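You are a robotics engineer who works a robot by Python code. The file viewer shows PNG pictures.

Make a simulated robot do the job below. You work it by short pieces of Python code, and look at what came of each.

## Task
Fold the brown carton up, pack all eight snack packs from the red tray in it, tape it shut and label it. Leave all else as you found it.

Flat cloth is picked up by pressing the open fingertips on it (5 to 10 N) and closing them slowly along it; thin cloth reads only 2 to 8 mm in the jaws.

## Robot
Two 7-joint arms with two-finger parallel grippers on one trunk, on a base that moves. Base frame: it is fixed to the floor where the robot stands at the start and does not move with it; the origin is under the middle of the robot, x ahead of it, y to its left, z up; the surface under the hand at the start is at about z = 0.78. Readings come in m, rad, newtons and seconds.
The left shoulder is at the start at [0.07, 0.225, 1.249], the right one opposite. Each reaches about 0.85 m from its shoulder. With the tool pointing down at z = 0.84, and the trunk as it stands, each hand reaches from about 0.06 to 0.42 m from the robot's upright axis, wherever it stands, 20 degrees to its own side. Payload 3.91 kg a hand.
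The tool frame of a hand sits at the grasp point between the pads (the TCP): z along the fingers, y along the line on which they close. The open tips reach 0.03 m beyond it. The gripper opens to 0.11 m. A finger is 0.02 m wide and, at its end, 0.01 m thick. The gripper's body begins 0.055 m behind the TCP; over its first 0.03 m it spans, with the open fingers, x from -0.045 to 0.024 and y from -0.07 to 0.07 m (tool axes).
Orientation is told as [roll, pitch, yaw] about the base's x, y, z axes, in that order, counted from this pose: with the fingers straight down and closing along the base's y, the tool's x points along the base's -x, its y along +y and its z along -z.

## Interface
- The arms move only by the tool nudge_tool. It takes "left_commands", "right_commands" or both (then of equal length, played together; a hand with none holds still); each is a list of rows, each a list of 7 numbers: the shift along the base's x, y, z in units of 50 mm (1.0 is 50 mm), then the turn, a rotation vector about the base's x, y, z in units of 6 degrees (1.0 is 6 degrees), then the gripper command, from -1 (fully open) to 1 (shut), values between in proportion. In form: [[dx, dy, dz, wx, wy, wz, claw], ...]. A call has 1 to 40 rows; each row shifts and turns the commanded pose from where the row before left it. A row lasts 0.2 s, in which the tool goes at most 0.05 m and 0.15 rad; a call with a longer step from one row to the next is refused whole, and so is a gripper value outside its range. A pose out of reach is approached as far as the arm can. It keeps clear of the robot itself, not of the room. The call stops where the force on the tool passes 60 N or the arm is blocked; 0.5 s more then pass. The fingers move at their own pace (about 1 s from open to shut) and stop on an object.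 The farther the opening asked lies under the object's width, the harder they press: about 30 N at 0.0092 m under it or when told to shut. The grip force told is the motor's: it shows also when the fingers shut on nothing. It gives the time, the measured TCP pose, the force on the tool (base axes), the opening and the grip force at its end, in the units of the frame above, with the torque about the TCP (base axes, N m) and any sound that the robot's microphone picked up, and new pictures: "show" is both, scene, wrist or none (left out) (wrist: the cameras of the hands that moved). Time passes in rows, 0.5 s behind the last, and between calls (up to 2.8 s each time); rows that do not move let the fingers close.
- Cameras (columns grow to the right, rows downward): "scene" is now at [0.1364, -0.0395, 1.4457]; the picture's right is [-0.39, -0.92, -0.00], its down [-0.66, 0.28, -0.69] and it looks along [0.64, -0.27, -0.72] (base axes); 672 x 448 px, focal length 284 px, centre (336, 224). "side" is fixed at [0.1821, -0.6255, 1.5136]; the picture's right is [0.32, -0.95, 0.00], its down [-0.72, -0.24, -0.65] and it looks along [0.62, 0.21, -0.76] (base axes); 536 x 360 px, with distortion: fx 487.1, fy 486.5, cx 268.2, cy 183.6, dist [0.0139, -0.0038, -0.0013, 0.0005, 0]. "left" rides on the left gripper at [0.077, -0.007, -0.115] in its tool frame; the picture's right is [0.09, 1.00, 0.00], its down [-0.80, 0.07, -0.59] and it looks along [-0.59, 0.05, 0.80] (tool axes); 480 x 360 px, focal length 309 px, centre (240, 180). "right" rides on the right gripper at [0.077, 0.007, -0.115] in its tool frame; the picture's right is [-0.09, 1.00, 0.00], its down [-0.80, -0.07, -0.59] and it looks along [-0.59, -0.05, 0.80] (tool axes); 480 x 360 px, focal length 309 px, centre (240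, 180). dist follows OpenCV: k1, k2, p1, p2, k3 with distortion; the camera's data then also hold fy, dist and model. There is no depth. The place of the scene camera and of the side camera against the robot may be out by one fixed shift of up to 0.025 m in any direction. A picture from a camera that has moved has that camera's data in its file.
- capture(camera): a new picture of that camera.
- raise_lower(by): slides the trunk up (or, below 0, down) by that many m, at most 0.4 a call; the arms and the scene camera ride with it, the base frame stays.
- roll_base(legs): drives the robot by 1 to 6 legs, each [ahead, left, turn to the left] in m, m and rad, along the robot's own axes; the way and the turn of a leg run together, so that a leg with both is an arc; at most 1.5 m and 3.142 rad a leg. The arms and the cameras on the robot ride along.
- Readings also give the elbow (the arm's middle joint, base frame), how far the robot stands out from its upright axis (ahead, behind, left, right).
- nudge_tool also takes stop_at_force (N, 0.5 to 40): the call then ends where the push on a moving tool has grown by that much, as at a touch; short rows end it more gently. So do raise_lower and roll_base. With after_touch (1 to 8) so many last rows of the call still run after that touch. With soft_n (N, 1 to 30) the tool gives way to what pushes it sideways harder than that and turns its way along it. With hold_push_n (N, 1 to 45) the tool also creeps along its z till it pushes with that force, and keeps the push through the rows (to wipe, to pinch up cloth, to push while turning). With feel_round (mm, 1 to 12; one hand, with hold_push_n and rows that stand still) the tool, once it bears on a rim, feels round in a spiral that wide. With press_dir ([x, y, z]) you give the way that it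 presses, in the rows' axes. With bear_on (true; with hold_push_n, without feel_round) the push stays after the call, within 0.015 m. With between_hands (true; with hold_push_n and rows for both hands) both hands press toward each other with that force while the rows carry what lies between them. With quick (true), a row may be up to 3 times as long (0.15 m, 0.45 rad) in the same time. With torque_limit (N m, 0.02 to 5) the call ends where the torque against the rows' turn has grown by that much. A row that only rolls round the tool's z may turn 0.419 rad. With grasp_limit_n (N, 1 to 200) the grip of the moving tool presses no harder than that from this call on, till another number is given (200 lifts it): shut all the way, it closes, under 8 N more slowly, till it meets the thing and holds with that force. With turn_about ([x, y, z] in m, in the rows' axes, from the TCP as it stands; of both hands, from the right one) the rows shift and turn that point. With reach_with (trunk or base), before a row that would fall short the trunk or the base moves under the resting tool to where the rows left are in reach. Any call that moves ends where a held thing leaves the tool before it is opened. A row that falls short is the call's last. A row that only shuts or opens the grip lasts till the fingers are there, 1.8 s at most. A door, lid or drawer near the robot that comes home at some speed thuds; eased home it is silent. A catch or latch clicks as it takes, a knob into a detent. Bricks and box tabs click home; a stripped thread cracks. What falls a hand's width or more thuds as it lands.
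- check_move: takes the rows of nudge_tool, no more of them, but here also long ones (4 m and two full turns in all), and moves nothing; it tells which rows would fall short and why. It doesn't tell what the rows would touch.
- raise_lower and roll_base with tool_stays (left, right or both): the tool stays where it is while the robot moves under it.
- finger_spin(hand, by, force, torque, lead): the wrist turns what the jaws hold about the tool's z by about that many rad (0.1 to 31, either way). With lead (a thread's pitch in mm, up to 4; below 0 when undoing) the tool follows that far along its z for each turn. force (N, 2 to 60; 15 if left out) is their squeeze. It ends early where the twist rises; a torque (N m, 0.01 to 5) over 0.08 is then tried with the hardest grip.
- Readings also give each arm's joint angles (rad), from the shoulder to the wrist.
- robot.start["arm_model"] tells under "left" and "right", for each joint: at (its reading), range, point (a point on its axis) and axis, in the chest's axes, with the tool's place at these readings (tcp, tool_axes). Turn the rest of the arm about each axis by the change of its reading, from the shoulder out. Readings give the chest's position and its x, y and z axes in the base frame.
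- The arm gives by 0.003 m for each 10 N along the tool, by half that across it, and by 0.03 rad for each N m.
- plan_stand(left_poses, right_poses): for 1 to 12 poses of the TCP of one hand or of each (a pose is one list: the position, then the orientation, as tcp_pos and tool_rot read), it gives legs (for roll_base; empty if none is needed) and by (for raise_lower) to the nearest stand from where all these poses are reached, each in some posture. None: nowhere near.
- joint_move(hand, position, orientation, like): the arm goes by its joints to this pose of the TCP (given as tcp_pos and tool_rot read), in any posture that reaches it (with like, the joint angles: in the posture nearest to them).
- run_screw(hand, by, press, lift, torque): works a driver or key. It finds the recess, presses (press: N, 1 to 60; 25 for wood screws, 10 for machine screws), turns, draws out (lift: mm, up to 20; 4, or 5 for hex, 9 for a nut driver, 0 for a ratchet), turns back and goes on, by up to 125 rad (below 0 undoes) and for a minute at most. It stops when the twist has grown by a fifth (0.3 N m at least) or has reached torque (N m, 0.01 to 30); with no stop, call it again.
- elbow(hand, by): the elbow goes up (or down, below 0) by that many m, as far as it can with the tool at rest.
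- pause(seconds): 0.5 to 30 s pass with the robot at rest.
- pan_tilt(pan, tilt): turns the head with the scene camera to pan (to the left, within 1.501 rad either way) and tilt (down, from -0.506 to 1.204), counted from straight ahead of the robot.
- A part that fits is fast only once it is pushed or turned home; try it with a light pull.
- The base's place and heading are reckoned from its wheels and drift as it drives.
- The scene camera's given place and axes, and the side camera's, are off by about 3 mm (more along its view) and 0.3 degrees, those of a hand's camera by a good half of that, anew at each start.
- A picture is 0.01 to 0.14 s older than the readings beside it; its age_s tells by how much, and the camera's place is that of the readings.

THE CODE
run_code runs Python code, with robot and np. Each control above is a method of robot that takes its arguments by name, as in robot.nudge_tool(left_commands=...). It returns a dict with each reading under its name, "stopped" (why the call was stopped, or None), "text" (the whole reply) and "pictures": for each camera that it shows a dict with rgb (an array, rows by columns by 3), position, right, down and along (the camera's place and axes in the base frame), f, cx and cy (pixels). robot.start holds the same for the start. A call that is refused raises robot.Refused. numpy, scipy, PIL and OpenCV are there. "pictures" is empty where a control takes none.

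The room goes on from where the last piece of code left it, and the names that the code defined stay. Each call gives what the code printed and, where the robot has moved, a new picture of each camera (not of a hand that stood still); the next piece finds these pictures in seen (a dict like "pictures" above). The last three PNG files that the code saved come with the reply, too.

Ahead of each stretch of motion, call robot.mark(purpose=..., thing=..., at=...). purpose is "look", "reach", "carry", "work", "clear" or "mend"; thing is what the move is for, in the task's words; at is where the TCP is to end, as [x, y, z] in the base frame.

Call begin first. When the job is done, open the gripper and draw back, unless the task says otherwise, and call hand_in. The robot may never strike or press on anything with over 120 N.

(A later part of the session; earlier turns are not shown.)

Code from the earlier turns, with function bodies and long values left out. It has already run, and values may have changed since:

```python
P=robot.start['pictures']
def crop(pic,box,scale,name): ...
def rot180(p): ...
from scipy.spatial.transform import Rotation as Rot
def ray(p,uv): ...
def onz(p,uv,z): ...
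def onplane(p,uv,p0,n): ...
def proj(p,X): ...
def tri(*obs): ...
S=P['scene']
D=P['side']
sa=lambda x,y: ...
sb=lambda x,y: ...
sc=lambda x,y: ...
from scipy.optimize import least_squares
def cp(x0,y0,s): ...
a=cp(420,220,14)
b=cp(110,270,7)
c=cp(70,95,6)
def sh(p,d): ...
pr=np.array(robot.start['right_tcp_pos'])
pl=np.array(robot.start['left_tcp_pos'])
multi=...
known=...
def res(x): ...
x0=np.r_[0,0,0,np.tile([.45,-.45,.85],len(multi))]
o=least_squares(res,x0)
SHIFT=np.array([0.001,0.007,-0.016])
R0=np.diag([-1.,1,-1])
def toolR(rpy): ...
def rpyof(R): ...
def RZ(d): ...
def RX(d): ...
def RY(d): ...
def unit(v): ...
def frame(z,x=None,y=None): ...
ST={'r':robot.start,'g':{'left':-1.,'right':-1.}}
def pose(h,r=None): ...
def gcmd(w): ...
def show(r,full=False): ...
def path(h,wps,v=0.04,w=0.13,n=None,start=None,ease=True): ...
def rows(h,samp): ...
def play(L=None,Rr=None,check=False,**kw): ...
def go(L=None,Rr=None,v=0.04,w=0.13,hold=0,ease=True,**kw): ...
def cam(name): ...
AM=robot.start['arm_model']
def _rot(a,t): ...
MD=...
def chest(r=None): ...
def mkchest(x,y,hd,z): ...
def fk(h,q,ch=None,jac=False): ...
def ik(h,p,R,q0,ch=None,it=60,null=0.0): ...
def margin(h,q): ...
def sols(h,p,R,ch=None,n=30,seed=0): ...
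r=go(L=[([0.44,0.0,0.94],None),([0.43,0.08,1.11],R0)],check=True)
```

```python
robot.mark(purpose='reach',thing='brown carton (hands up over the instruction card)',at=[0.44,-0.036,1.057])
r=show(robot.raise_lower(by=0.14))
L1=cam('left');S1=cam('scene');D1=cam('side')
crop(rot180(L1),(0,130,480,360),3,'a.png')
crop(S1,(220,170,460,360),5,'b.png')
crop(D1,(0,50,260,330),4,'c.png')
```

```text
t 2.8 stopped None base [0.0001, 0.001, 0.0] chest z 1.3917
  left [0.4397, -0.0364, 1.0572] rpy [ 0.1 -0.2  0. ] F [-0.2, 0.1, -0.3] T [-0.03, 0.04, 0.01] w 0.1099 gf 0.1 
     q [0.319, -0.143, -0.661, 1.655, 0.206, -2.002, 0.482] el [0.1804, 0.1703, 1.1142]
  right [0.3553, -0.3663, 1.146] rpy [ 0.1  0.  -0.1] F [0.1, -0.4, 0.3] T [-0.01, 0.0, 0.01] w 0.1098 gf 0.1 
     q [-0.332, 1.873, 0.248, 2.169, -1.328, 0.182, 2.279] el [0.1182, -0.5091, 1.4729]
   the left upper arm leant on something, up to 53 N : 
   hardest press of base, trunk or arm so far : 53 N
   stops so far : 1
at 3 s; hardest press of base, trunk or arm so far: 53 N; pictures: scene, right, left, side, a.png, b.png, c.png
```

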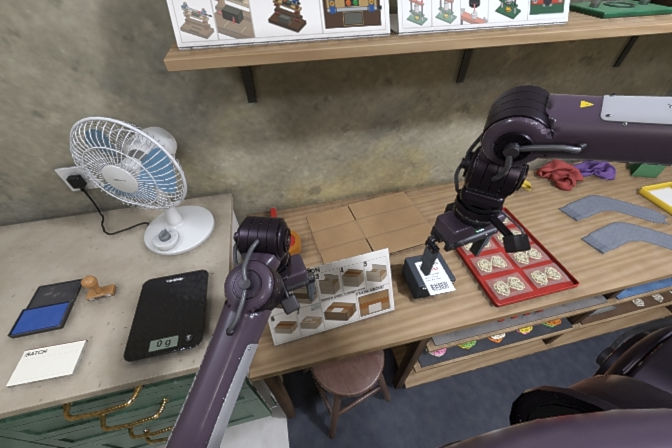

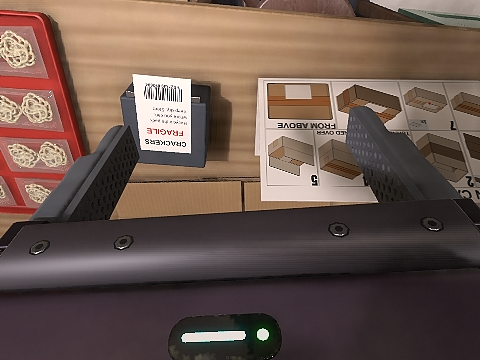

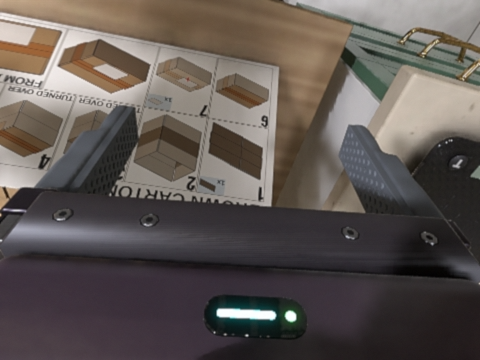

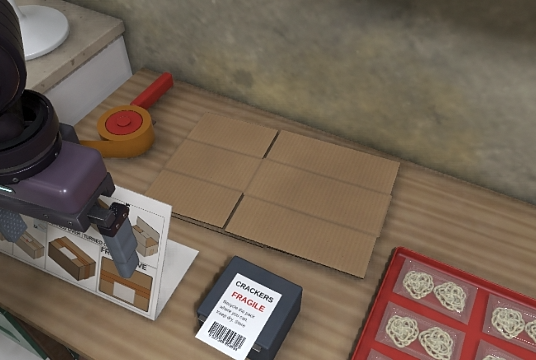

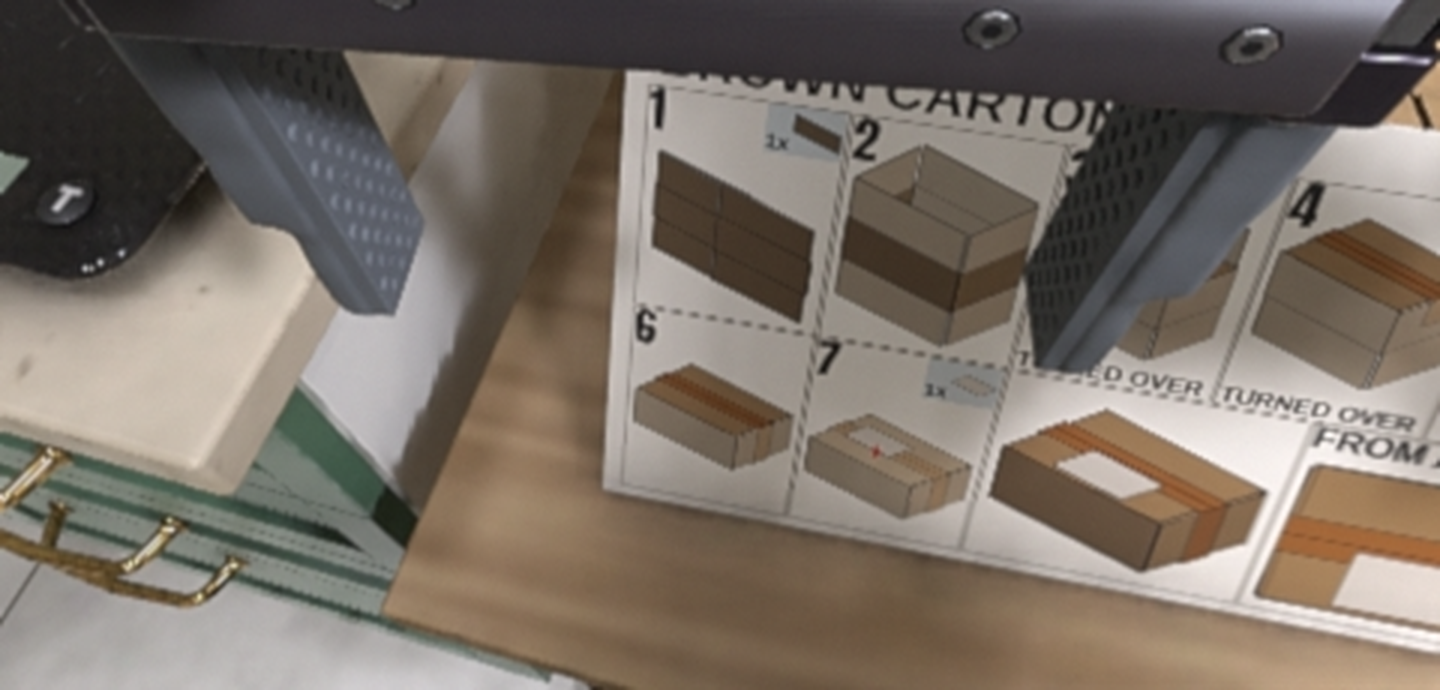

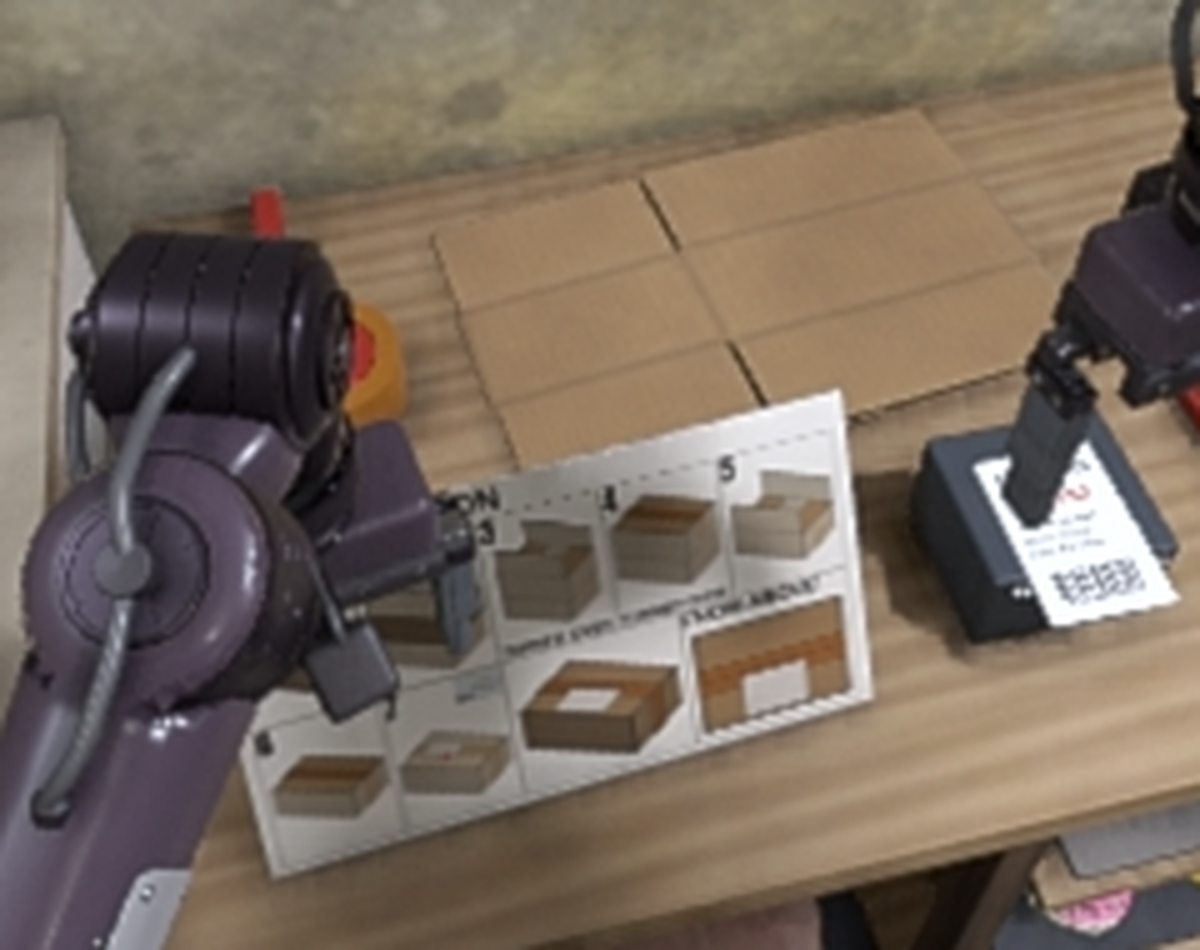

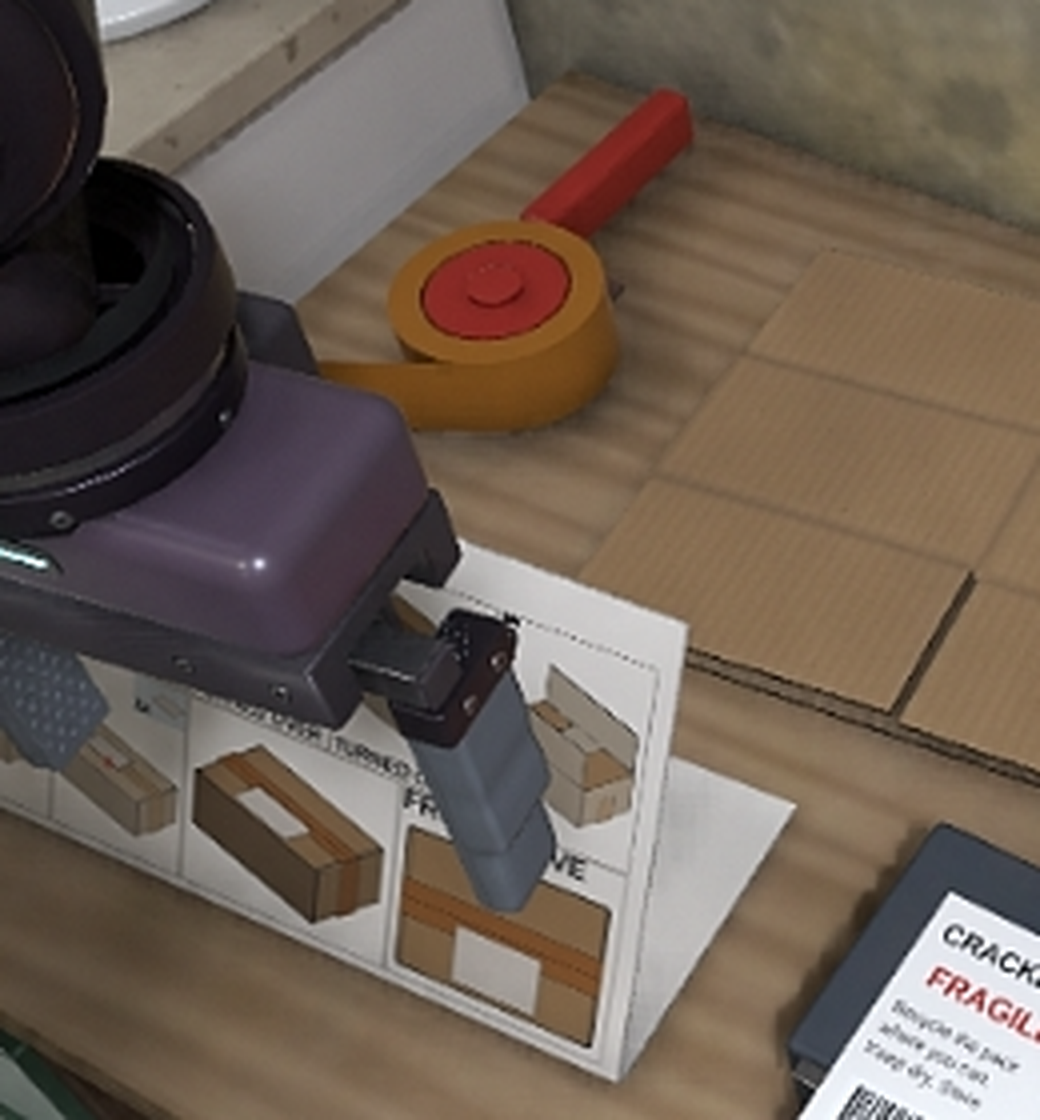

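```python
for h in('left','right'):
    p,R,pts,J=fk(h,np.zeros(7),(np.zeros(3),np.eye(3)),True);print(h,p,'\n',J[3:].T.round(3))
AX={h:np.round(fk(h,np.zeros(7),(np.zeros(3),np.eye(3)),True)[3][3:].T) for h in MD}
SH={'left':np.array([.073,.2264,-.002]),'right':np.array([.073,-.2236,-.002])}
def wrap(a): return (a+np.pi)%(2*np.pi)-np.pi
PSI=np.radians(np.arange(-180,180,4.))
def aik(h,p,R,ch=None):
    """all postures over the elbow swivel; returns q (n,7), margin, elbow"""
    c,C=ch or chest();s=AX[h]
    p=C.T@(np.array(p)-c);R=C.T@R
    W=p-.19*R[:,2]-SH[h];d=np.linalg.norm(W)
    u=np.array([.02,0,-.30]);f=np.array([-.02,0,-.36]);lu,lf=np.linalg.norm(u),np.linalg.norm(f)
    cs=(d*d-lu*lu-lf*lf)/(2*lu*lf)
    if abs(cs)>1: return np.zeros((0,7)),np.zeros(0),np.zeros((0,3))
    q4=np.arccos(cs)+np.arctan2(.02,.3)+np.arctan2(.02,.36)
    R4=_rot(s[3],q4);w0=u+R4@f
    a=Rot.align_vectors([W/d],[w0/np.linalg.norm(w0)])[0].as_matrix()
    Rs=Rot.from_rotvec(PSI[:,None]*W/d).as_matrix()@a
    e=Rot.from_matrix(Rs).as_euler('YXZ')
    Rw=np.transpose(Rs@R4,(0,2,1))@(R@R0.T)
    w=Rot.from_matrix(Rw).as_euler('ZYZ')
    Q=[];lo,hi=MD[h]['rg'].T
    for e_ in (e,np.c_[e[:,0]+np.pi,np.pi-e[:,1],e[:,2]+np.pi]):
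        for w_ in (w,np.c_[w[:,0]+np.pi,-w[:,1],w[:,2]+np.pi]):
            Q.append(wrap(np.c_[e_[:,0]*s[0,1],e_[:,1]*s[1,0],e_[:,2]*s[2,2],np.full(len(e),q4),w_[:,0]*s[4,2],w_[:,1]*s[5,1],w_[:,2]*s[6,2]]))
    Q=np.concatenate(Q);E=np.tile(Rs@u+SH[h],(4,1))
    m=np.minimum(Q-lo,hi-Q).min(1)
    m=np.minimum(m,Q[:,1]+.05)
    k=m>0
    return Q[k],m[k],(C@E[k].T).T+c
import warnings;warnings.filterwarnings('ignore')
def best(h,p,R,ch=None,near=None):
    Q,m,E=aik(h,p,R,ch)
    if not len(m): return None,-1,None
    sc_=np.minimum(m,.45)-(0 if near is None else .15*np.linalg.norm(Q-near,axis=1))
    i=np.argmax(sc_);return Q[i],m[i],E[i]
Q,m,E=aik('left',*pose('left'))
for q,mm,e in list(zip(Q,m,E))[::2]: print(q.round(2),round(mm,2),e,fk('left',q)[0])
```

```text
left [ 0.071   0.2255 -0.8526] 
 [[ 0.    -1.     0.001]
 [ 1.     0.    -0.002]
 [ 0.002  0.001  1.   ]
 [-0.    -1.     0.001]
 [ 1.    -0.    -0.002]
 [-0.    -1.     0.001]
 [ 0.002  0.001  1.   ]]
right [ 0.0711 -0.2245 -0.8521] 
 [[ 0.    -1.     0.001]
 [-1.     0.     0.002]
 [-0.002 -0.001 -1.   ]
 [ 0.    -1.     0.001]
 [-1.    -0.     0.002]
 [ 0.    -1.     0.001]
 [-0.002 -0.001 -1.   ]]
[ 0.41 -0.02 -0.74  1.67  0.   -1.98  0.81] 0.03 [0.2025 0.2046 1.1213] [ 0.4713 -0.0024  1.0621]
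[ 0.49  0.06 -0.82  1.67  0.   -1.95  0.91] 0.06 [0.2224 0.2272 1.1314] [0.4914 0.0114 1.0701]
[ 0.57  0.13 -0.91  1.67  0.   -1.9   1.  ] 0.1 [0.2424 0.2478 1.1453] [0.5126 0.0214 1.0811]
[ 0.66  0.19 -1.01  1.67  0.   -1.85  1.08] 0.16 [0.2619 0.2658 1.1629] [0.5341 0.0272 1.0949]
[ 0.76  0.25 -1.12  1.67  0.   -1.79  1.15] 0.22 [0.2806 0.2809 1.1838] [0.5549 0.0285 1.1108]
[ 0.87  0.29 -1.23  1.67  0.   -1.72  1.21] 0.29 [0.2982 0.2928 1.2075] [0.5741 0.0253 1.1283]
[ 0.98  0.32 -1.35  1.67  0.   -1.64  1.26] 0.37 [0.3143 0.3013 1.2336] [0.5909 0.0176 1.1464]
[ 1.1   0.34 -1.47  1.67  0.   -1.56  1.31] 0.39 [0.3286 0.3062 1.2616] [0.6046 0.0058 1.1642]
[ 1.22  0.34 -1.59  1.67  0.   -1.47  1.35] 0.39 [0.3409 0.3074 1.291 ] [ 0.6148 -0.0097  1.1806]
[ 1.34  0.34 -1.71  1.67  0.   -1.38  1.37] 0.39 [0.3508 0.3049 1.3212] [ 0.6213 -0.0279  1.1946]
[ 1.45  0.31 -1.83  1.67  0.   -1.29  1.39] 0.36 [0.3582 0.2988 1.3515] [ 0.6238 -0.0479  1.2055]
[ 1.56  0.28 -1.95  1.67  0.   -1.19  1.4 ] 0.33 [0.3629 0.2891 1.3815] [ 0.6229 -0.0686  1.2124]
[ 1.67  0.23 -2.06  1.67  0.   -1.1   1.4 ] 0.28 [0.3649 0.2761 1.4105] [ 0.6187 -0.0886  1.2151]
[ 1.77  0.17 -2.16  1.67  0.   -1.    1.39] 0.22 [0.3641 0.2599 1.4379] [ 0.6122 -0.1069  1.2136]
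[ 1.86  0.11 -2.26  1.67  0.   -0.91  1.37] 0.16 [0.3605 0.241  1.4633] [ 0.604  -0.1224  1.2082]
[ 1.94  0.03 -2.35  1.67  0.   -0.82  1.32] 0.08 [0.3542 0.2197 1.4861] [ 0.595  -0.1341  1.1995]
[ 0.41 -0.02 -0.74  1.67  0.    1.98 -2.33] 0.03 [0.2025 0.2046 1.1213] [0.3105 0.0288 1.37  ]
[ 0.49  0.06 -0.82  1.67  0.    1.95 -2.24] 0.06 [0.2224 0.2272 1.1314] [0.3056 0.0171 1.3706]
[ 0.57  0.13 -0.91  1.67  0.    1.9  -2.15] 0.1 [0.2424 0.2478 1.1453] [0.3006 0.0033 1.3704]
[ 0.66  0.19 -1.01  1.67  0.    1.85 -2.07] 0.16 [0.2619 0.2658 1.1629] [ 0.2953 -0.0125  1.3684]
[ 0.76  0.25 -1.12  1.67  0.    1.79 -1.99] 0.22 [0.2806 0.2809 1.1838] [ 0.2897 -0.0299  1.3639]
[ 0.87  0.29 -1.23  1.67  0.    1.72 -1.93] 0.29 [0.2982 0.2928 1.2075] [ 0.284  -0.0484  1.3559]
[ 0.98  0.32 -1.35  1.67  0.    1.64 -1.88] 0.37 [0.3143 0.3013 1.2336] [ 0.2786 -0.0672  1.344 ]
[ 1.1   0.34 -1.47  1.67  0.    1.56 -1.83] 0.39 [0.3286 0.3062 1.2616] [ 0.274  -0.0853  1.3278]
[ 1.22  0.34 -1.59  1.67  0.    1.47 -1.8 ] 0.39 [0.3409 0.3074 1.291 ] [ 0.2709 -0.1018  1.3075]
[ 1.34  0.34 -1.71  1.67  0.    1.38 -1.77] 0.39 [0.3508 0.3049 1.3212] [ 0.2698 -0.1158  1.2835]
[ 1.45  0.31 -1.83  1.67  0.    1.29 -1.75] 0.36 [0.3582 0.2988 1.3515] [ 0.2714 -0.1267  1.2565]
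[ 1.56  0.28 -1.95  1.67  0.    1.19 -1.74] 0.33 [0.3629 0.2891 1.3815] [ 0.2761 -0.1338  1.2277]
[ 1.67  0.23 -2.06  1.67  0.    1.1  -1.74] 0.28 [0.3649 0.2761 1.4105] [ 0.2843 -0.1369  1.198 ]
[ 1.77  0.17 -2.16  1.67  0.    1.   -1.75] 0.22 [0.3641 0.2599 1.4379] [ 0.2959 -0.136   1.1689]
[ 1.86  0.11 -2.26  1.67  0.    0.91 -1.78] 0.16 [0.3605 0.241  1.4633] [ 0.3109 -0.1312  1.1416]
[ 1.94  0.03 -2.35  1.67  0.    0.82 -1.82] 0.08 [0.3542 0.2197 1.4861] [ 0.3288 -0.1231  1.1171]
at 3 s; hardest press of base, trunk or arm so far: 53 N; pictures: none, as the robot has not moved
```

```python
G6=np.linspace(-2.007,2.007,61);G7=np.linspace(-3.0,3.0,91)
def _wr(h,W6,R7,q6,q7):
    s=AX[h];a7=-s[6,2]*q7;a6=-s[5,1]*q6
    v=R7.T@W6   # shoulder seen from joint 6, in link 7 axes
    c,sn=np.cos(a7),np.sin(a7);x=c*v[0]+sn*v[1];y=-sn*v[0]+c*v[1];z=v[2]
    c,sn=np.cos(a6),np.sin(a6);x,z=c*x-sn*z,sn*x+c*z-.075
    a=np.arctan(y/np.where(np.abs(z)<1e-9,1e-9,z));z2=np.sin(a)*y+np.cos(a)*z
    return np.hypot(x-.02,z2-.285)-np.hypot(.02,.3),a,x,z2
def aik(h,p,R,ch=None):
    c,C=ch or chest();s=AX[h]
    p=C.T@(np.array(p)-c);R=C.T@R;R7=R@R0.T
    V=SH[h]-(p-.19*R[:,2])
    A,B=np.meshgrid(G6,G7,indexing='ij');F=_wr(h,V,R7,A,B)[0]
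    q6=[];q7=[]
    for sl0,sl1 in(((slice(0,-1),slice(None)),(slice(1,None),slice(None))),((slice(None),slice(0,-1)),(slice(None),slice(1,None)))):
        k=F[sl0]*F[sl1]<0;t=F[sl0][k]/(F[sl0][k]-F[sl1][k])
        q6.append(A[sl0][k]+t*(A[sl1][k]-A[sl0][k]));q7.append(B[sl0][k]+t*(B[sl1][k]-B[sl0][k]))
    q6=np.concatenate(q6);q7=np.concatenate(q7)
    f,a,x,z=_wr(h,V,R7,q6,q7);k=np.abs(f)<.003
    if not k.any(): return np.zeros((0,7)),np.zeros(0),np.zeros((0,3))
    q6,q7,a,x,z=q6[k],q7[k],a[k],x[k],z[k]
    q5=a*s[4,0];q4=np.arctan2(x-.02,z-.285)+np.arctan2(.02,.3)
    rv=lambda i,q:Rot.from_rotvec(-q[:,None]*s[i])
    R3=Rot.from_matrix(R7)*rv(6,q7)*rv(5,q6)*rv(4,q5)*rv(3,q4)
    e=R3.as_euler('YXZ');Q=[];lo,hi=MD[h]['rg'].T
    for e_ in (e,np.c_[e[:,0]+np.pi,np.pi-e[:,1],e[:,2]+np.pi]):
        Q.append(wrap(np.c_[e_[:,0]*s[0,1],e_[:,1]*s[1,0],e_[:,2]*s[2,2],q4,q5,q6,q7]))
    Q=np.concatenate(Q);E=np.tile(R3.apply([.02,0,-.3]).reshape(-1,3)+SH[h],(2,1))
    m=np.minimum(Q-lo,hi-Q).min(1);m=np.minimum(m,Q[:,1]+.1)
    k=m>0
    return Q[k],m[k],(C@E[k].T).T+c
def lst(h,p,R,ch=None,n=12):
    Q,m,E=aik(h,p,R,ch)
    if not len(m): print('none');return
    o=np.argsort(E[:,2])
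    for i in o[np.unique(np.linspace(0,len(o)-1,n).astype(int))]: print(Q[i].round(2),round(m[i],2),E[i].round(3),round(np.linalg.norm(fk(h,Q[i],ch)[0]-p),4))
lst('left',*pose('left'));print();lst('right',*pose('right'))
S1s,D0=S1,sh(D,SHIFT);S0=sh(S,SHIFT)
print('shelf',onz(S1,(166,58),1.4),onz(S1,(671,12),1.4))
print('bracket',tri((S0,(241,48)),(S1,(251,102))),tri((S0,(477,32)),(S1,(461,82))))
print('stool leg',onz(S0,(333,432),0),onz(S0,(392,392),0),onz(S1,(333,438),0),onz(S1,(389,400),0),'seat',tri((S0,(347,357)),(S1,(347,373))))
print('table leg',onz(S0,(405,380),0),onz(S0,(288,408),0),onz(S1,(399,388),0))
```

```text
[ 1.49  0.11 -1.69  1.47 -1.43 -0.07  2.93] 0.04 [0.369 0.237 1.363] 0.0015
[ 1.49  0.1  -1.7   1.47 -1.43 -0.07  2.93] 0.04 [0.369 0.237 1.364] 0.0015
[ 1.55  0.1  -1.78  1.49 -1.36  0.    2.96] 0.04 [0.37  0.234 1.382] 0.0014
[ 1.62  0.08 -1.86  1.51 -1.29  0.07  3.  ] 0.0 [0.37 0.23 1.4 ] 0.0015

[-0.43  1.77  0.41  2.16 -1.45  0.13  2.25] 0.02 [ 0.114 -0.518  1.442] 0.0009
[-0.33  1.83  0.26  2.17 -1.37  0.17  2.27] 0.09 [ 0.114 -0.514  1.462] 0.0009
[-0.27  1.91  0.16  2.18 -1.29  0.2   2.28] 0.18 [ 0.115 -0.507  1.483] 0.0009
[-0.22  2.07  0.03  2.2  -1.11  0.27  2.33] 0.31 [ 0.12  -0.489  1.525] 0.0009
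[-0.22  2.09  0.01  2.2  -1.08  0.28  2.33] 0.31 [ 0.121 -0.485  1.531] 0.0009
[-0.22  2.26 -0.09  2.22 -0.88  0.33  2.39] 0.29 [ 0.129 -0.458  1.571] 0.0009
[-0.22  2.29 -0.1   2.22 -0.85  0.34  2.4 ] 0.27 [ 0.131 -0.452  1.577] 0.0009
[-0.25  2.47 -0.18  2.24 -0.64  0.39  2.47] 0.1 [ 0.145 -0.416  1.61 ] 0.0009
[-0.26  2.53 -0.21  2.24 -0.56  0.4   2.49] 0.04 [ 0.15  -0.402  1.619] 0.0011
shelf [0.8164 0.0323 1.4   ] [ 0.6943 -1.3183  1.4   ]
bracket (array([ 1.0131, -0.1289,  1.2136]), [0.0021, 0.0021]) (array([ 0.8877, -0.7968,  1.2171]), [0.0013, 0.0013])
stool leg [ 0.3195 -0.0926  0.    ] [ 0.3516 -0.3897  0.    ] [ 0.3169 -0.0903  0.    ] [ 0.3483 -0.3941  0.    ] seat (array([ 0.3804, -0.1677,  0.6147]), [0.0019, 0.0019])
table leg [ 0.3707 -0.4693  0.    ] [0.4723 0.0539 0.    ] [ 0.374  -0.4656  0.    ]
at 3 s; hardest press of base, trunk or arm so far: 53 N; pictures: none, as the robot has not moved
```

```python
ch0=(np.array([0,0,0.]),np.eye(3))
for tilt in (0,20,40):
    print('tilt fwd',tilt,' rows dz, cols x .3...8; y=0.15; best margin (elbow-down family)')
    for dz in(-.2,-.3,-.4,-.5,-.6):
        s=''
        for x in np.arange(.3,.86,.05):
            Q,m,E=aik('left',[x,.15,dz],RY(-tilt)@R0,ch0)
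            k=(E[:,2]<-.05) if len(m) else []
            s+=' %4.2f/%4.2f'%(m.max() if len(m) else 0,m[k].max() if np.any(k) else 0)
        print(dz,s)
for tgt,t in(([.50,.06,1.09],20),([.52,.10,1.10],30),([.48,.12,1.10],30)):
    print(tgt,t);lst('left',tgt,RY(-t)@R0,n=5);go(L=[(tgt,RY(-t)@R0)],check=True)
```

```text
tilt fwd 0  rows dz, cols x .3...8; y=0.15; best margin (elbow-down family)
-0.2  0.00/0.00 0.00/0.00 0.07/0.00 0.16/0.00 0.27/0.00 0.28/0.00 0.25/0.00 0.15/0.00 0.07/0.03 0.00/0.00 0.00/0.00 0.00/0.00
-0.3  0.00/0.00 0.01/0.00 0.10/0.00 0.20/0.00 0.27/0.00 0.34/0.00 0.32/0.03 0.17/0.03 0.07/0.07 0.00/0.00 0.00/0.00 0.00/0.00
-0.4  0.18/0.18 0.16/0.16 0.24/0.16 0.31/0.17 0.38/0.17 0.42/0.18 0.34/0.20 0.14/0.14 0.00/0.00 0.00/0.00 0.00/0.00 0.00/0.00
-0.5  0.35/0.35 0.38/0.38 0.42/0.42 0.47/0.47 0.48/0.48 0.40/0.40 0.21/0.21 0.03/0.03 0.00/0.00 0.00/0.00 0.00/0.00 0.00/0.00
-0.6  0.64/0.64 0.62/0.62 0.60/0.60 0.52/0.52 0.40/0.40 0.20/0.20 0.00/0.00 0.00/0.00 0.00/0.00 0.00/0.00 0.00/0.00 0.00/0.00
tilt fwd 20  rows dz, cols x .3...8; y=0.15; best margin (elbow-down family)
-0.2  0.00/0.00 0.00/0.00 0.00/0.00 0.03/0.00 0.16/0.00 0.27/0.00 0.34/0.07 0.41/0.13 0.35/0.05 0.15/0.15 0.00/0.00 0.00/0.00
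-0.3  0.00/0.00 0.07/0.07 0.17/0.17 0.19/0.19 0.24/0.21 0.34/0.22 0.40/0.19 0.47/0.17 0.38/0.24 0.17/0.17 0.00/0.00 0.00/0.00
-0.4  0.17/0.17 0.28/0.28 0.41/0.41 0.35/0.35 0.41/0.41 0.48/0.42 0.54/0.48 0.49/0.49 0.32/0.32 0.07/0.07 0.00/0.00 0.00/0.00
-0.5  0.43/0.43 0.53/0.53 0.66/0.66 0.69/0.69 0.67/0.67 0.65/0.65 0.55/0.55 0.38/0.38 0.12/0.12 0.00/0.00 0.00/0.00 0.00/0.00
-0.6  0.76/0.76 0.86/0.86 0.79/0.79 0.71/0.71 0.62/0.62 0.50/0.50 0.33/0.33 0.00/0.00 0.00/0.00 0.00/0.00 0.00/0.00 0.00/0.00
tilt fwd 40  rows dz, cols x .3...8; y=0.15; best margin (elbow-down family)
-0.2  0.00/0.00 0.00/0.00 0.00/0.00 0.13/0.13 0.27/0.27 0.33/0.33 0.36/0.28 0.47/0.18 0.55/0.33 0.51/0.42 0.33/0.32 0.00/0.00
-0.3  0.00/0.00 0.00/0.00 0.11/0.11 0.25/0.25 0.40/0.40 0.49/0.49 0.56/0.53 0.62/0.56 0.63/0.61 0.51/0.51 0.29/0.29 0.00/0.00
-0.4  0.18/0.18 0.24/0.24 0.32/0.32 0.43/0.43 0.57/0.57 0.73/0.73 0.81/0.81 0.71/0.71 0.58/0.58 0.41/0.41 0.05/0.05 0.00/0.00
-0.5  0.50/0.50 0.55/0.55 0.61/0.61 0.71/0.71 0.83/0.83 0.79/0.79 0.69/0.69 0.57/0.57 0.41/0.41 0.00/0.00 0.00/0.00 0.00/0.00
-0.6  0.71/0.71 0.79/0.79 0.78/0.78 0.74/0.74 0.67/0.67 0.59/0.59 0.47/0.47 0.28/0.28 0.00/0.00 0.00/0.00 0.00/0.00 0.00/0.00
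[0.5, 0.06, 1.09] 20
[ 0.22 -0.04 -0.37  1.89 -0.37 -1.81  0.72] 0.06 [0.155 0.205 1.103] 0.0015
[ 0.28  0.09 -0.56  1.9   0.17 -1.8   0.4 ] 0.19 [0.169 0.24  1.107] 0.0016
[ 0.48  0.22 -0.87  1.83  0.95 -1.87 -0.07] 0.13 [0.218 0.276 1.134] 0.0016
[ 1.42  0.46 -1.55  1.75 -1.44 -0.47  2.83] 0.02 [0.345 0.339 1.351] 0.0016
[ 2.21  0.03 -2.52  1.87 -0.6   0.04 -3.  ] 0.0 [0.32  0.223 1.556] 0.0017
every row is in reach
[0.52, 0.1, 1.1] 30
[ 0.19  0.07 -0.3   1.97 -0.5  -1.64  0.8 ] 0.17 [0.145 0.24  1.1  ] 0.0016
[ 0.22 -0.03 -0.18  1.93 -0.92 -1.67  1.08] 0.07 [0.153 0.213 1.102] 0.0016
[ 0.31  0.24 -0.67  1.95  0.71 -1.65  0.  ] 0.34 [0.174 0.285 1.115] 0.0016
[ 1.23  0.61 -1.34  1.85 -1.45 -0.74  2.68] 0.02 [0.314 0.38  1.31 ] 0.0017
[ 1.97  0.42 -2.23  1.93 -0.92 -0.34  3.  ] 0.0 [0.332 0.334 1.488] 0.0018
every row is in reach
[0.48, 0.12, 1.1] 30
[ 0.05  0.03 -0.19  2.12 -0.68 -1.67  0.87] 0.13 [0.105 0.229 1.092] 0.0016
[ 0.05  0.15 -0.33  2.14 -0.23 -1.65  0.6 ] 0.25 [0.104 0.265 1.094] 0.0015
[ 0.2   0.35 -0.66  2.12  0.67 -1.67  0.07] 0.34 [0.141 0.316 1.113] 0.0016
[ 0.52  0.48 -1.04  2.03  1.43 -1.81 -0.33] 0.03 [0.214 0.349 1.158] 0.0016
[ 1.9   0.58 -2.14  2.08 -1.04 -0.46  3.  ] 0.0 [0.319 0.374 1.465] 0.0018
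every row is in reach
at 3 s; hardest press of base, trunk or arm so far: 53 N; pictures: scene, side
```

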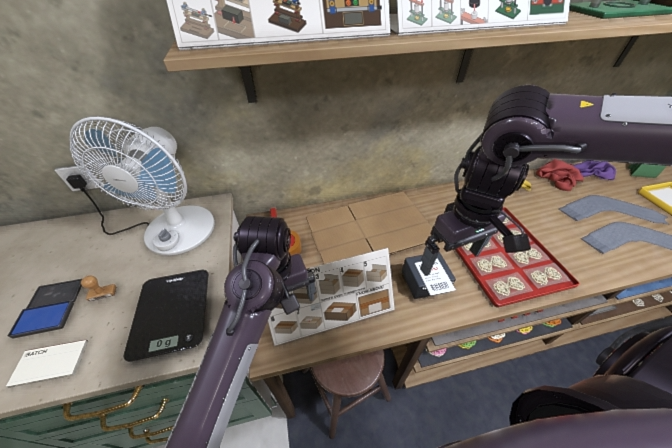

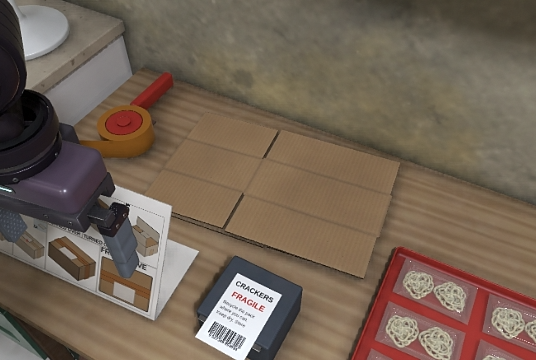

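```python
robot.mark(purpose='reach',thing='brown carton',at=[0.53,0.17,1.08])
r=go(L=[([0.53,0.17,1.08],RY(-25)@R0)])
robot.mark(purpose='look',thing='floor and stool in front of the table',at=[0.53,0.17,1.08])
r=show(robot.pan_tilt(pan=-0.15,tilt=1.2))
S2=cam('scene');D2=cam('side');print(S2['position'])
crop(S2,(0,0,672,448),2,'a.png')
```

```text
t 3.5 stopped stopped in row 2 (left hand): the arm was blocked (upper arm on the robot's body); the commanded pose is now the measured one base [0.0001, 0.001, 0.0] chest z 1.3917
  left [0.4402, -0.0366, 1.0568] rpy [ 0.2 -0.2  0. ] F [0.3, 0.1, -0.3] T [-0.02, 0.02, -0.02] w 0.1099 gf 0.0 
     q [0.319, -0.143, -0.663, 1.656, 0.206, -2.004, 0.483] el [0.1804, 0.1703, 1.1142]
  right [0.3553, -0.3665, 1.1464] rpy [ 0.1  0.  -0.1] F [0.7, -0.6, -0.1] T [0.03, -0.03, 0.02] w 0.1098 gf 0.0 
     q [-0.33, 1.873, 0.248, 2.171, -1.33, 0.182, 2.279] el [0.1182, -0.5091, 1.4729]
   left joints allow a turn about the tool's z of : [3.84, -2.618]
   the left upper arm leant on something, up to 16 N : 
   hardest press of base, trunk or arm so far : 53 N
   stops so far : 2
   stopped in row 2 (left hand) : the arm was blocked (upper arm on the robot's body); the commanded pose is now the measured one
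  err left [ -89.8 -206.6  -23.2] mm 24.8 deg
t 4.8 stopped None base [0.0001, 0.001, 0.0] chest z 1.3917
  left [0.4409, -0.0365, 1.0575] rpy [ 0.2 -0.3  0. ] F [-0.5, 0.5, 0.3] T [0.0, -0.03, 0.05] w 0.1099 gf 0.0 
     q [0.319, -0.143, -0.661, 1.656, 0.206, -2.002, 0.483] el [0.1804, 0.1703, 1.1142]
  right [0.3548, -0.3648, 1.1479] rpy [ 0.1  0.  -0.1] F [-0.2, -0.4, -0.1] T [0.03, -0.01, 0.02] w 0.1098 gf 0.1 
     q [-0.33, 1.873, 0.248, 2.171, -1.33, 0.182, 2.279] el [0.1182, -0.5091, 1.4729]
   the left upper arm leant on something, up to 8 N : 
   hardest press of base, trunk or arm so far : 53 N
   stops so far : 2
[ 0.1114 -0.0046  1.5377]
at 5 s; hardest press of base, trunk or arm so far: 53 N; pictures: scene, side, a.png
```

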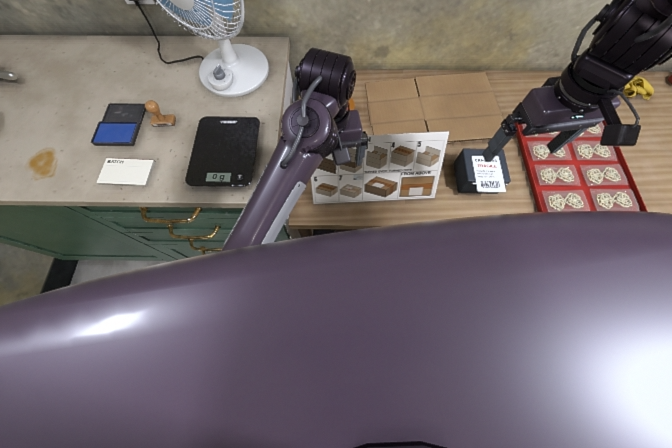

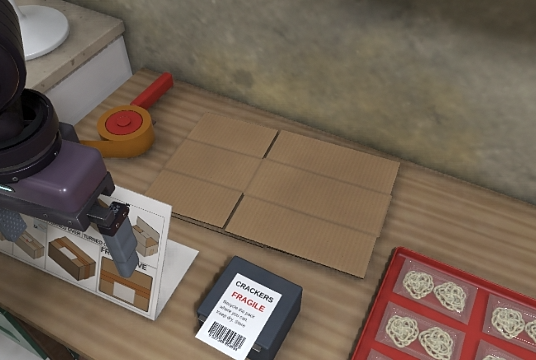

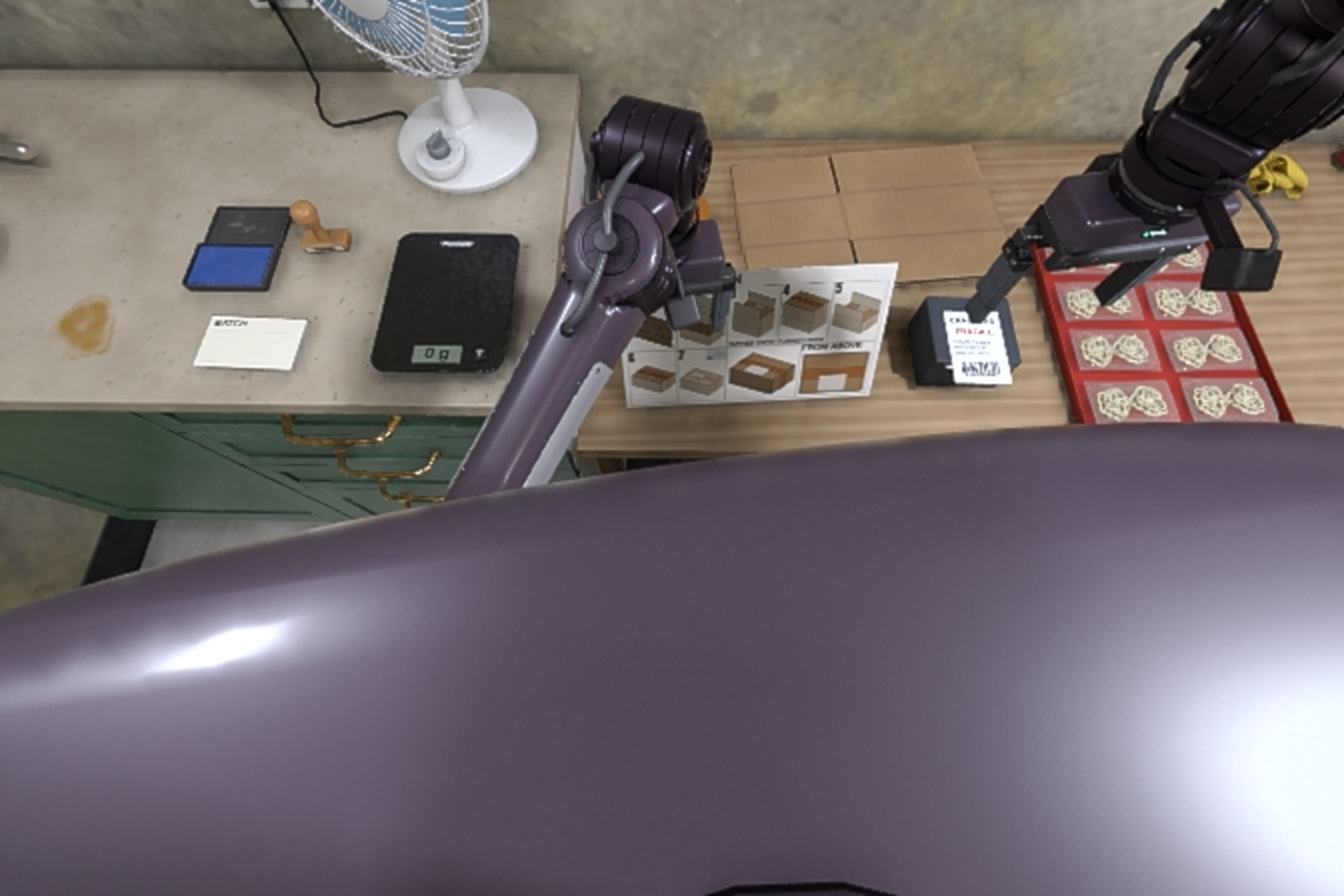

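```python
tp=np.array([0.53,0.17,1.08]);tR=RY(-25)@R0
lst('left',tp,tR,n=10)
q0=np.array(ST['r']['left_joint angles'])
Q,m,E=aik('left',tp,tR);i=np.argmin(np.abs(Q[:,4]-.25)+np.abs(Q[:,5]+1.7));qg=Q[i];print('goal',qg)
for f in np.linspace(0,1,6):
    p,R,pts=fk('left',q0+f*(qg-q0));print(p,pts[3])
def jmove(h,p,R,like=None):
    kw={} if like is None else {'like':[float(x) for x in like]}
    return show(robot.joint_move(hand=h,position=[float(x) for x in p],orientation=[float(x) for x in rpyof(R)],**kw))
robot.mark(purpose='mend',thing='left arm off the body, toward the brown carton',at=tp.tolist())
try: r=jmove('left',tp,tR,qg)
except robot.Refused as e: print('refused',e)
```

```text
[ 0.14  0.02 -0.12  1.94 -0.22 -1.65  0.33] 0.12 [0.132 0.228 1.096] 0.0017
[ 0.15 -0.02 -0.06  1.93 -0.42 -1.65  0.47] 0.08 [0.134 0.219 1.097] 0.0017
[ 0.16  0.1  -0.27  1.94  0.28 -1.65  0.  ] 0.2 [0.136 0.25  1.098] 0.0017
[ 0.18  0.13 -0.33  1.93  0.48 -1.66 -0.13] 0.23 [0.142 0.258 1.1  ] 0.0017
[ 0.23  0.17 -0.42  1.9   0.78 -1.67 -0.33] 0.27 [0.156 0.269 1.106] 0.0018
[ 0.33  0.24 -0.56  1.84  1.19 -1.73 -0.6 ] 0.28 [0.182 0.285 1.118] 0.0017
[ 1.08  0.77 -1.17  1.8  -1.4  -0.67  2.41] 0.06 [0.275 0.42  1.291] 0.0018
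[ 1.45  0.8  -1.63  1.84 -1.2  -0.49  2.53] 0.26 [0.291 0.426 1.362] 0.0019
[ 1.8   0.71 -2.09  1.88 -0.98 -0.33  2.67] 0.33 [0.304 0.408 1.435] 0.0019
[ 2.09  0.49 -2.5   1.91 -0.69 -0.19  2.87] 0.07 [0.312 0.355 1.511] 0.0019
goal [ 0.1592  0.0993 -0.2655  1.9371  0.2836 -1.6489  0.    ]
[ 0.4422 -0.0345  1.0542] [0.1768 0.17   1.1142]
[ 0.4639 -0.0013  1.0524] [0.1696 0.1857 1.1088]
[0.4842 0.0362 1.0534] [0.1617 0.2015 1.1044]
[0.5023 0.0777 1.0577] [0.1534 0.2174 1.101 ]
[0.5176 0.1225 1.0659] [0.1447 0.2334 1.0986]
[0.5293 0.1696 1.0785] [0.1357 0.2494 1.0973]
refused it found no way there; nothing moved
at 5 s; hardest press of base, trunk or arm so far: 53 N; pictures: scene, side
```

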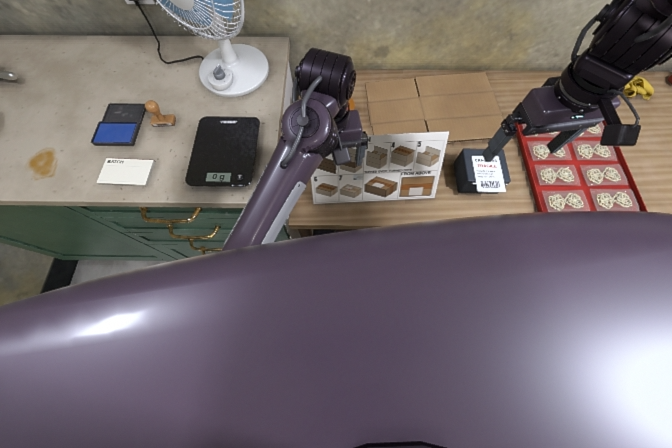

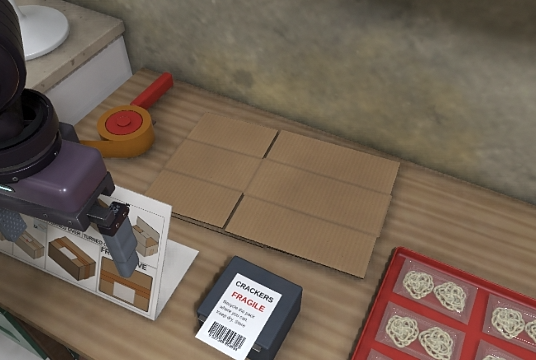

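```python
q0=np.array(ST['r']['left_joint angles']);p0,Rr0,pts,J=fk('left',q0,None,True)
Ji=np.linalg.pinv(J)
def eff(dx):
    dq=Ji@np.array(dx);return dq.round(3),((fk('left',q0+dq)[2][3]-pts[3])*1000).round(1)
print('last try',eff(np.r_[.09,.206,.023,0,-.436,0]/12))
for i in range(6):
    d=np.zeros(6);d[i]=.02 if i<3 else .05;print(i,eff(d))
for dq in ([.05,.08,0,-.03,0,.06,0],[0.06,.08,0,-.1,0,.08,0]):
    p,R,pt=fk('left',q0+dq);dx=np.r_[p-p0,Rot.from_matrix(R@Rr0.T).as_rotvec()];print(dx,eff(dx))
```

```text
last try (array([-0.009,  0.038,  0.018,  0.042, -0.008,  0.015, -0.018]), array([-1.7, 11.5, -2.7]))
0 (array([ 0.041, -0.026,  0.037, -0.069, -0.007,  0.018, -0.026]), array([11.2, -7.2,  6.2]))
1 (array([-0.024,  0.033,  0.03 ,  0.048, -0.007, -0.012, -0.029]), array([-5.7, 10.2, -4. ]))
2 (array([ 0.024, -0.008,  0.001,  0.027, -0.001, -0.051,  0.004]), array([ 6.6, -2.2,  3.1]))
3 (array([ 0.032,  0.013, -0.037, -0.023, -0.005, -0.023,  0.033]), array([8.4, 3.3, 2.8]))
4 (array([ 0.009, -0.028,  0.029, -0.033, -0.   , -0.033, -0.022]), array([ 2.3, -7.7,  2.6]))
5 (array([ 0.004,  0.004, -0.007, -0.001,  0.019, -0.001,  0.038]), array([1.1, 1.1, 0.2]))
[ 0.033   0.0333 -0.0087  0.0665 -0.0799  0.028 ] (array([ 0.048,  0.078,  0.01 , -0.023, -0.017,  0.054,  0.007]), array([14.4, 23.4,  2.4]))
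[ 0.0378  0.0385 -0.0282  0.0999 -0.0528  0.0362] (array([ 0.055,  0.082,  0.016, -0.086, -0.02 ,  0.072,  0.006]), array([16.3, 24.6,  3.1]))
at 5 s; hardest press of base, trunk or arm so far: 53 N; pictures: none, as the robot has not moved
```

```python
dq=np.array([.075,.07,0,-.02,0,.06,0])
sm=[]
for k in (1,2,3):
    p,R,pt=fk('left',q0+k*dq);sm.append((pose('left')[0]+p-p0,R@Rr0.T@pose('left')[1],-1.));print(sm[-1][0],pt[3])
print(np.array(rows('left',sm)))
play(sm,check=True)
r=play(sm)
```

```text
[ 0.4816 -0.0088  1.0646] [0.1984 0.1908 1.1202]
[0.5222 0.0215 1.0778] [0.2189 0.2118 1.1291]
[0.5619 0.0541 1.0974] [0.2381 0.2328 1.1409]
[[ 0.8134  0.5543  0.1413  0.4835 -1.0766  0.2314 -1.    ]
 [ 0.8132  0.605   0.265   0.4765 -1.0793  0.2419 -1.    ]
 [ 0.7935  0.652   0.3915  0.4706 -1.0798  0.2526 -1.    ]]
every row is in reach
Traceback (most recent call last):
  File "code15", line 8, in <module>
    r=play(sm)
  File "code6", line 61, in play
    r=robot.nudge_tool(**args,**kw)
Refused: row 2 steps farther than a row can; nothing moved
at 5 s; hardest press of base, trunk or arm so far: 53 N; pictures: scene, side
```

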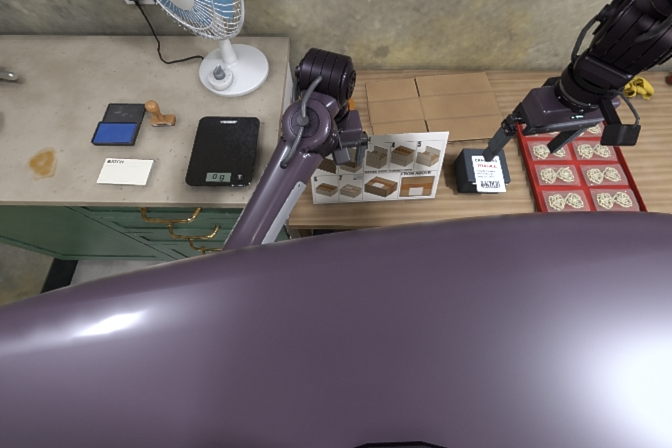

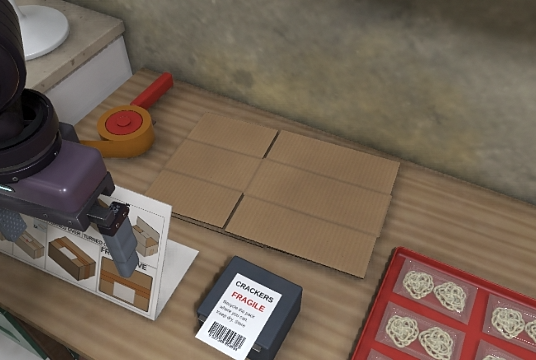

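```python
sm=[]
for k in (.85,1.7,2.4,2.8):
    p,R,pt=fk('left',q0+k*dq);sm.append((pose('left')[0]+p-p0,R@Rr0.T@pose('left')[1],-1.))
robot.mark(purpose='mend',thing='left arm off the body, toward the brown carton',at=sm[-1][0].tolist())
r=play(sm)
```

```text
t 6.7 stopped None base [0.0001, 0.001, 0.0] chest z 1.3917
  left [0.5566, 0.0495, 1.0911] rpy [  7.4 -18.3   3.2] F [0.0, 0.7, -0.8] T [0.01, 0.01, 0.0] w 0.1099 gf 0.2 
     q [0.522, 0.044, -0.635, 1.59, 0.161, -1.824, 0.506] el [0.2331, 0.2249, 1.1352]
  right [0.3549, -0.3648, 1.148] rpy [ 0.1  0.  -0.1] F [0.8, 0.1, -0.5] T [-0.03, 0.01, -0.03] w 0.1098 gf 0.1 
     q [-0.328, 1.871, 0.248, 2.171, -1.332, 0.182, 2.279] el [0.1207, -0.5119, 1.4736]
   left joints allow a turn about the tool's z of : [0.0, -3.142]
   hardest press of base, trunk or arm so far : 53 N
   stops so far : 2
  err left [ 2.5  2.1 -1.9] mm 0.6 deg
at 7 s; hardest press of base, trunk or arm so far: 53 N; pictures: scene, left, side
```

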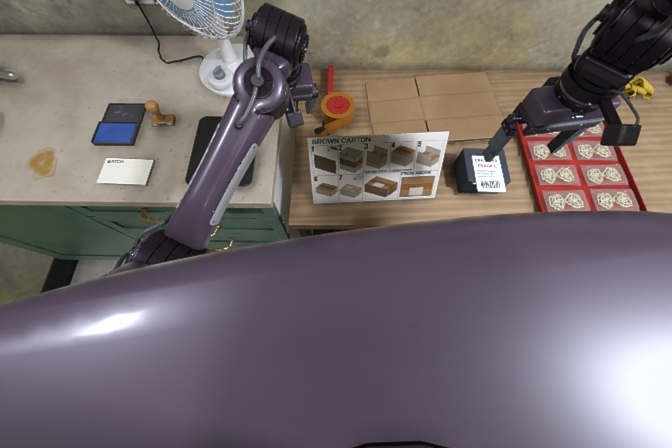

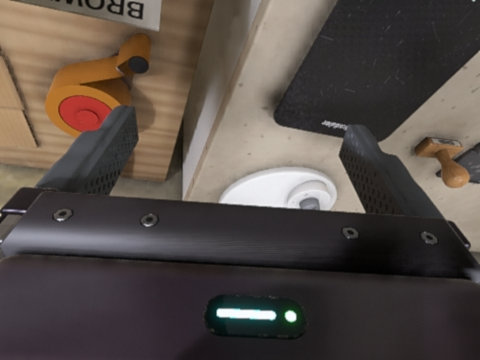

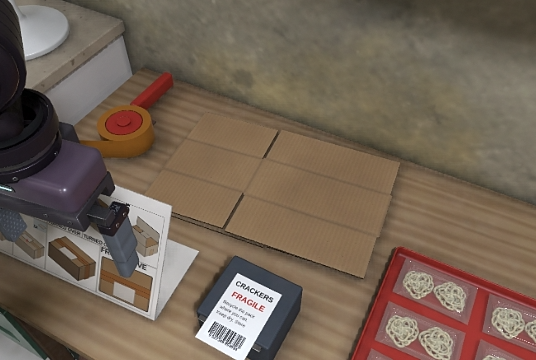

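```python
def avg(name,n=4):
    ps=[cam(name) for _ in range(n)];p=dict(ps[-1]);p['rgb']=np.mean([q['rgb'].astype(float) for q in ps],0).round().astype(np.uint8);return p
L3=avg('left');S3=avg('scene')
def gam(im,g=.7): return (255*(im/255.)**g).astype(np.uint8)
crop(gam(L3['rgb']),(30,10,190,160),7,'a.png')
crop(gam(S3['rgb']),(300,55,380,145),11,'b.png')
crop(gam(D['rgb']),(45,60,185,185),9,'c.png')
```

```text
at 7 s; hardest press of base, trunk or arm so far: 53 N; pictures: a.png, b.png, c.png
```

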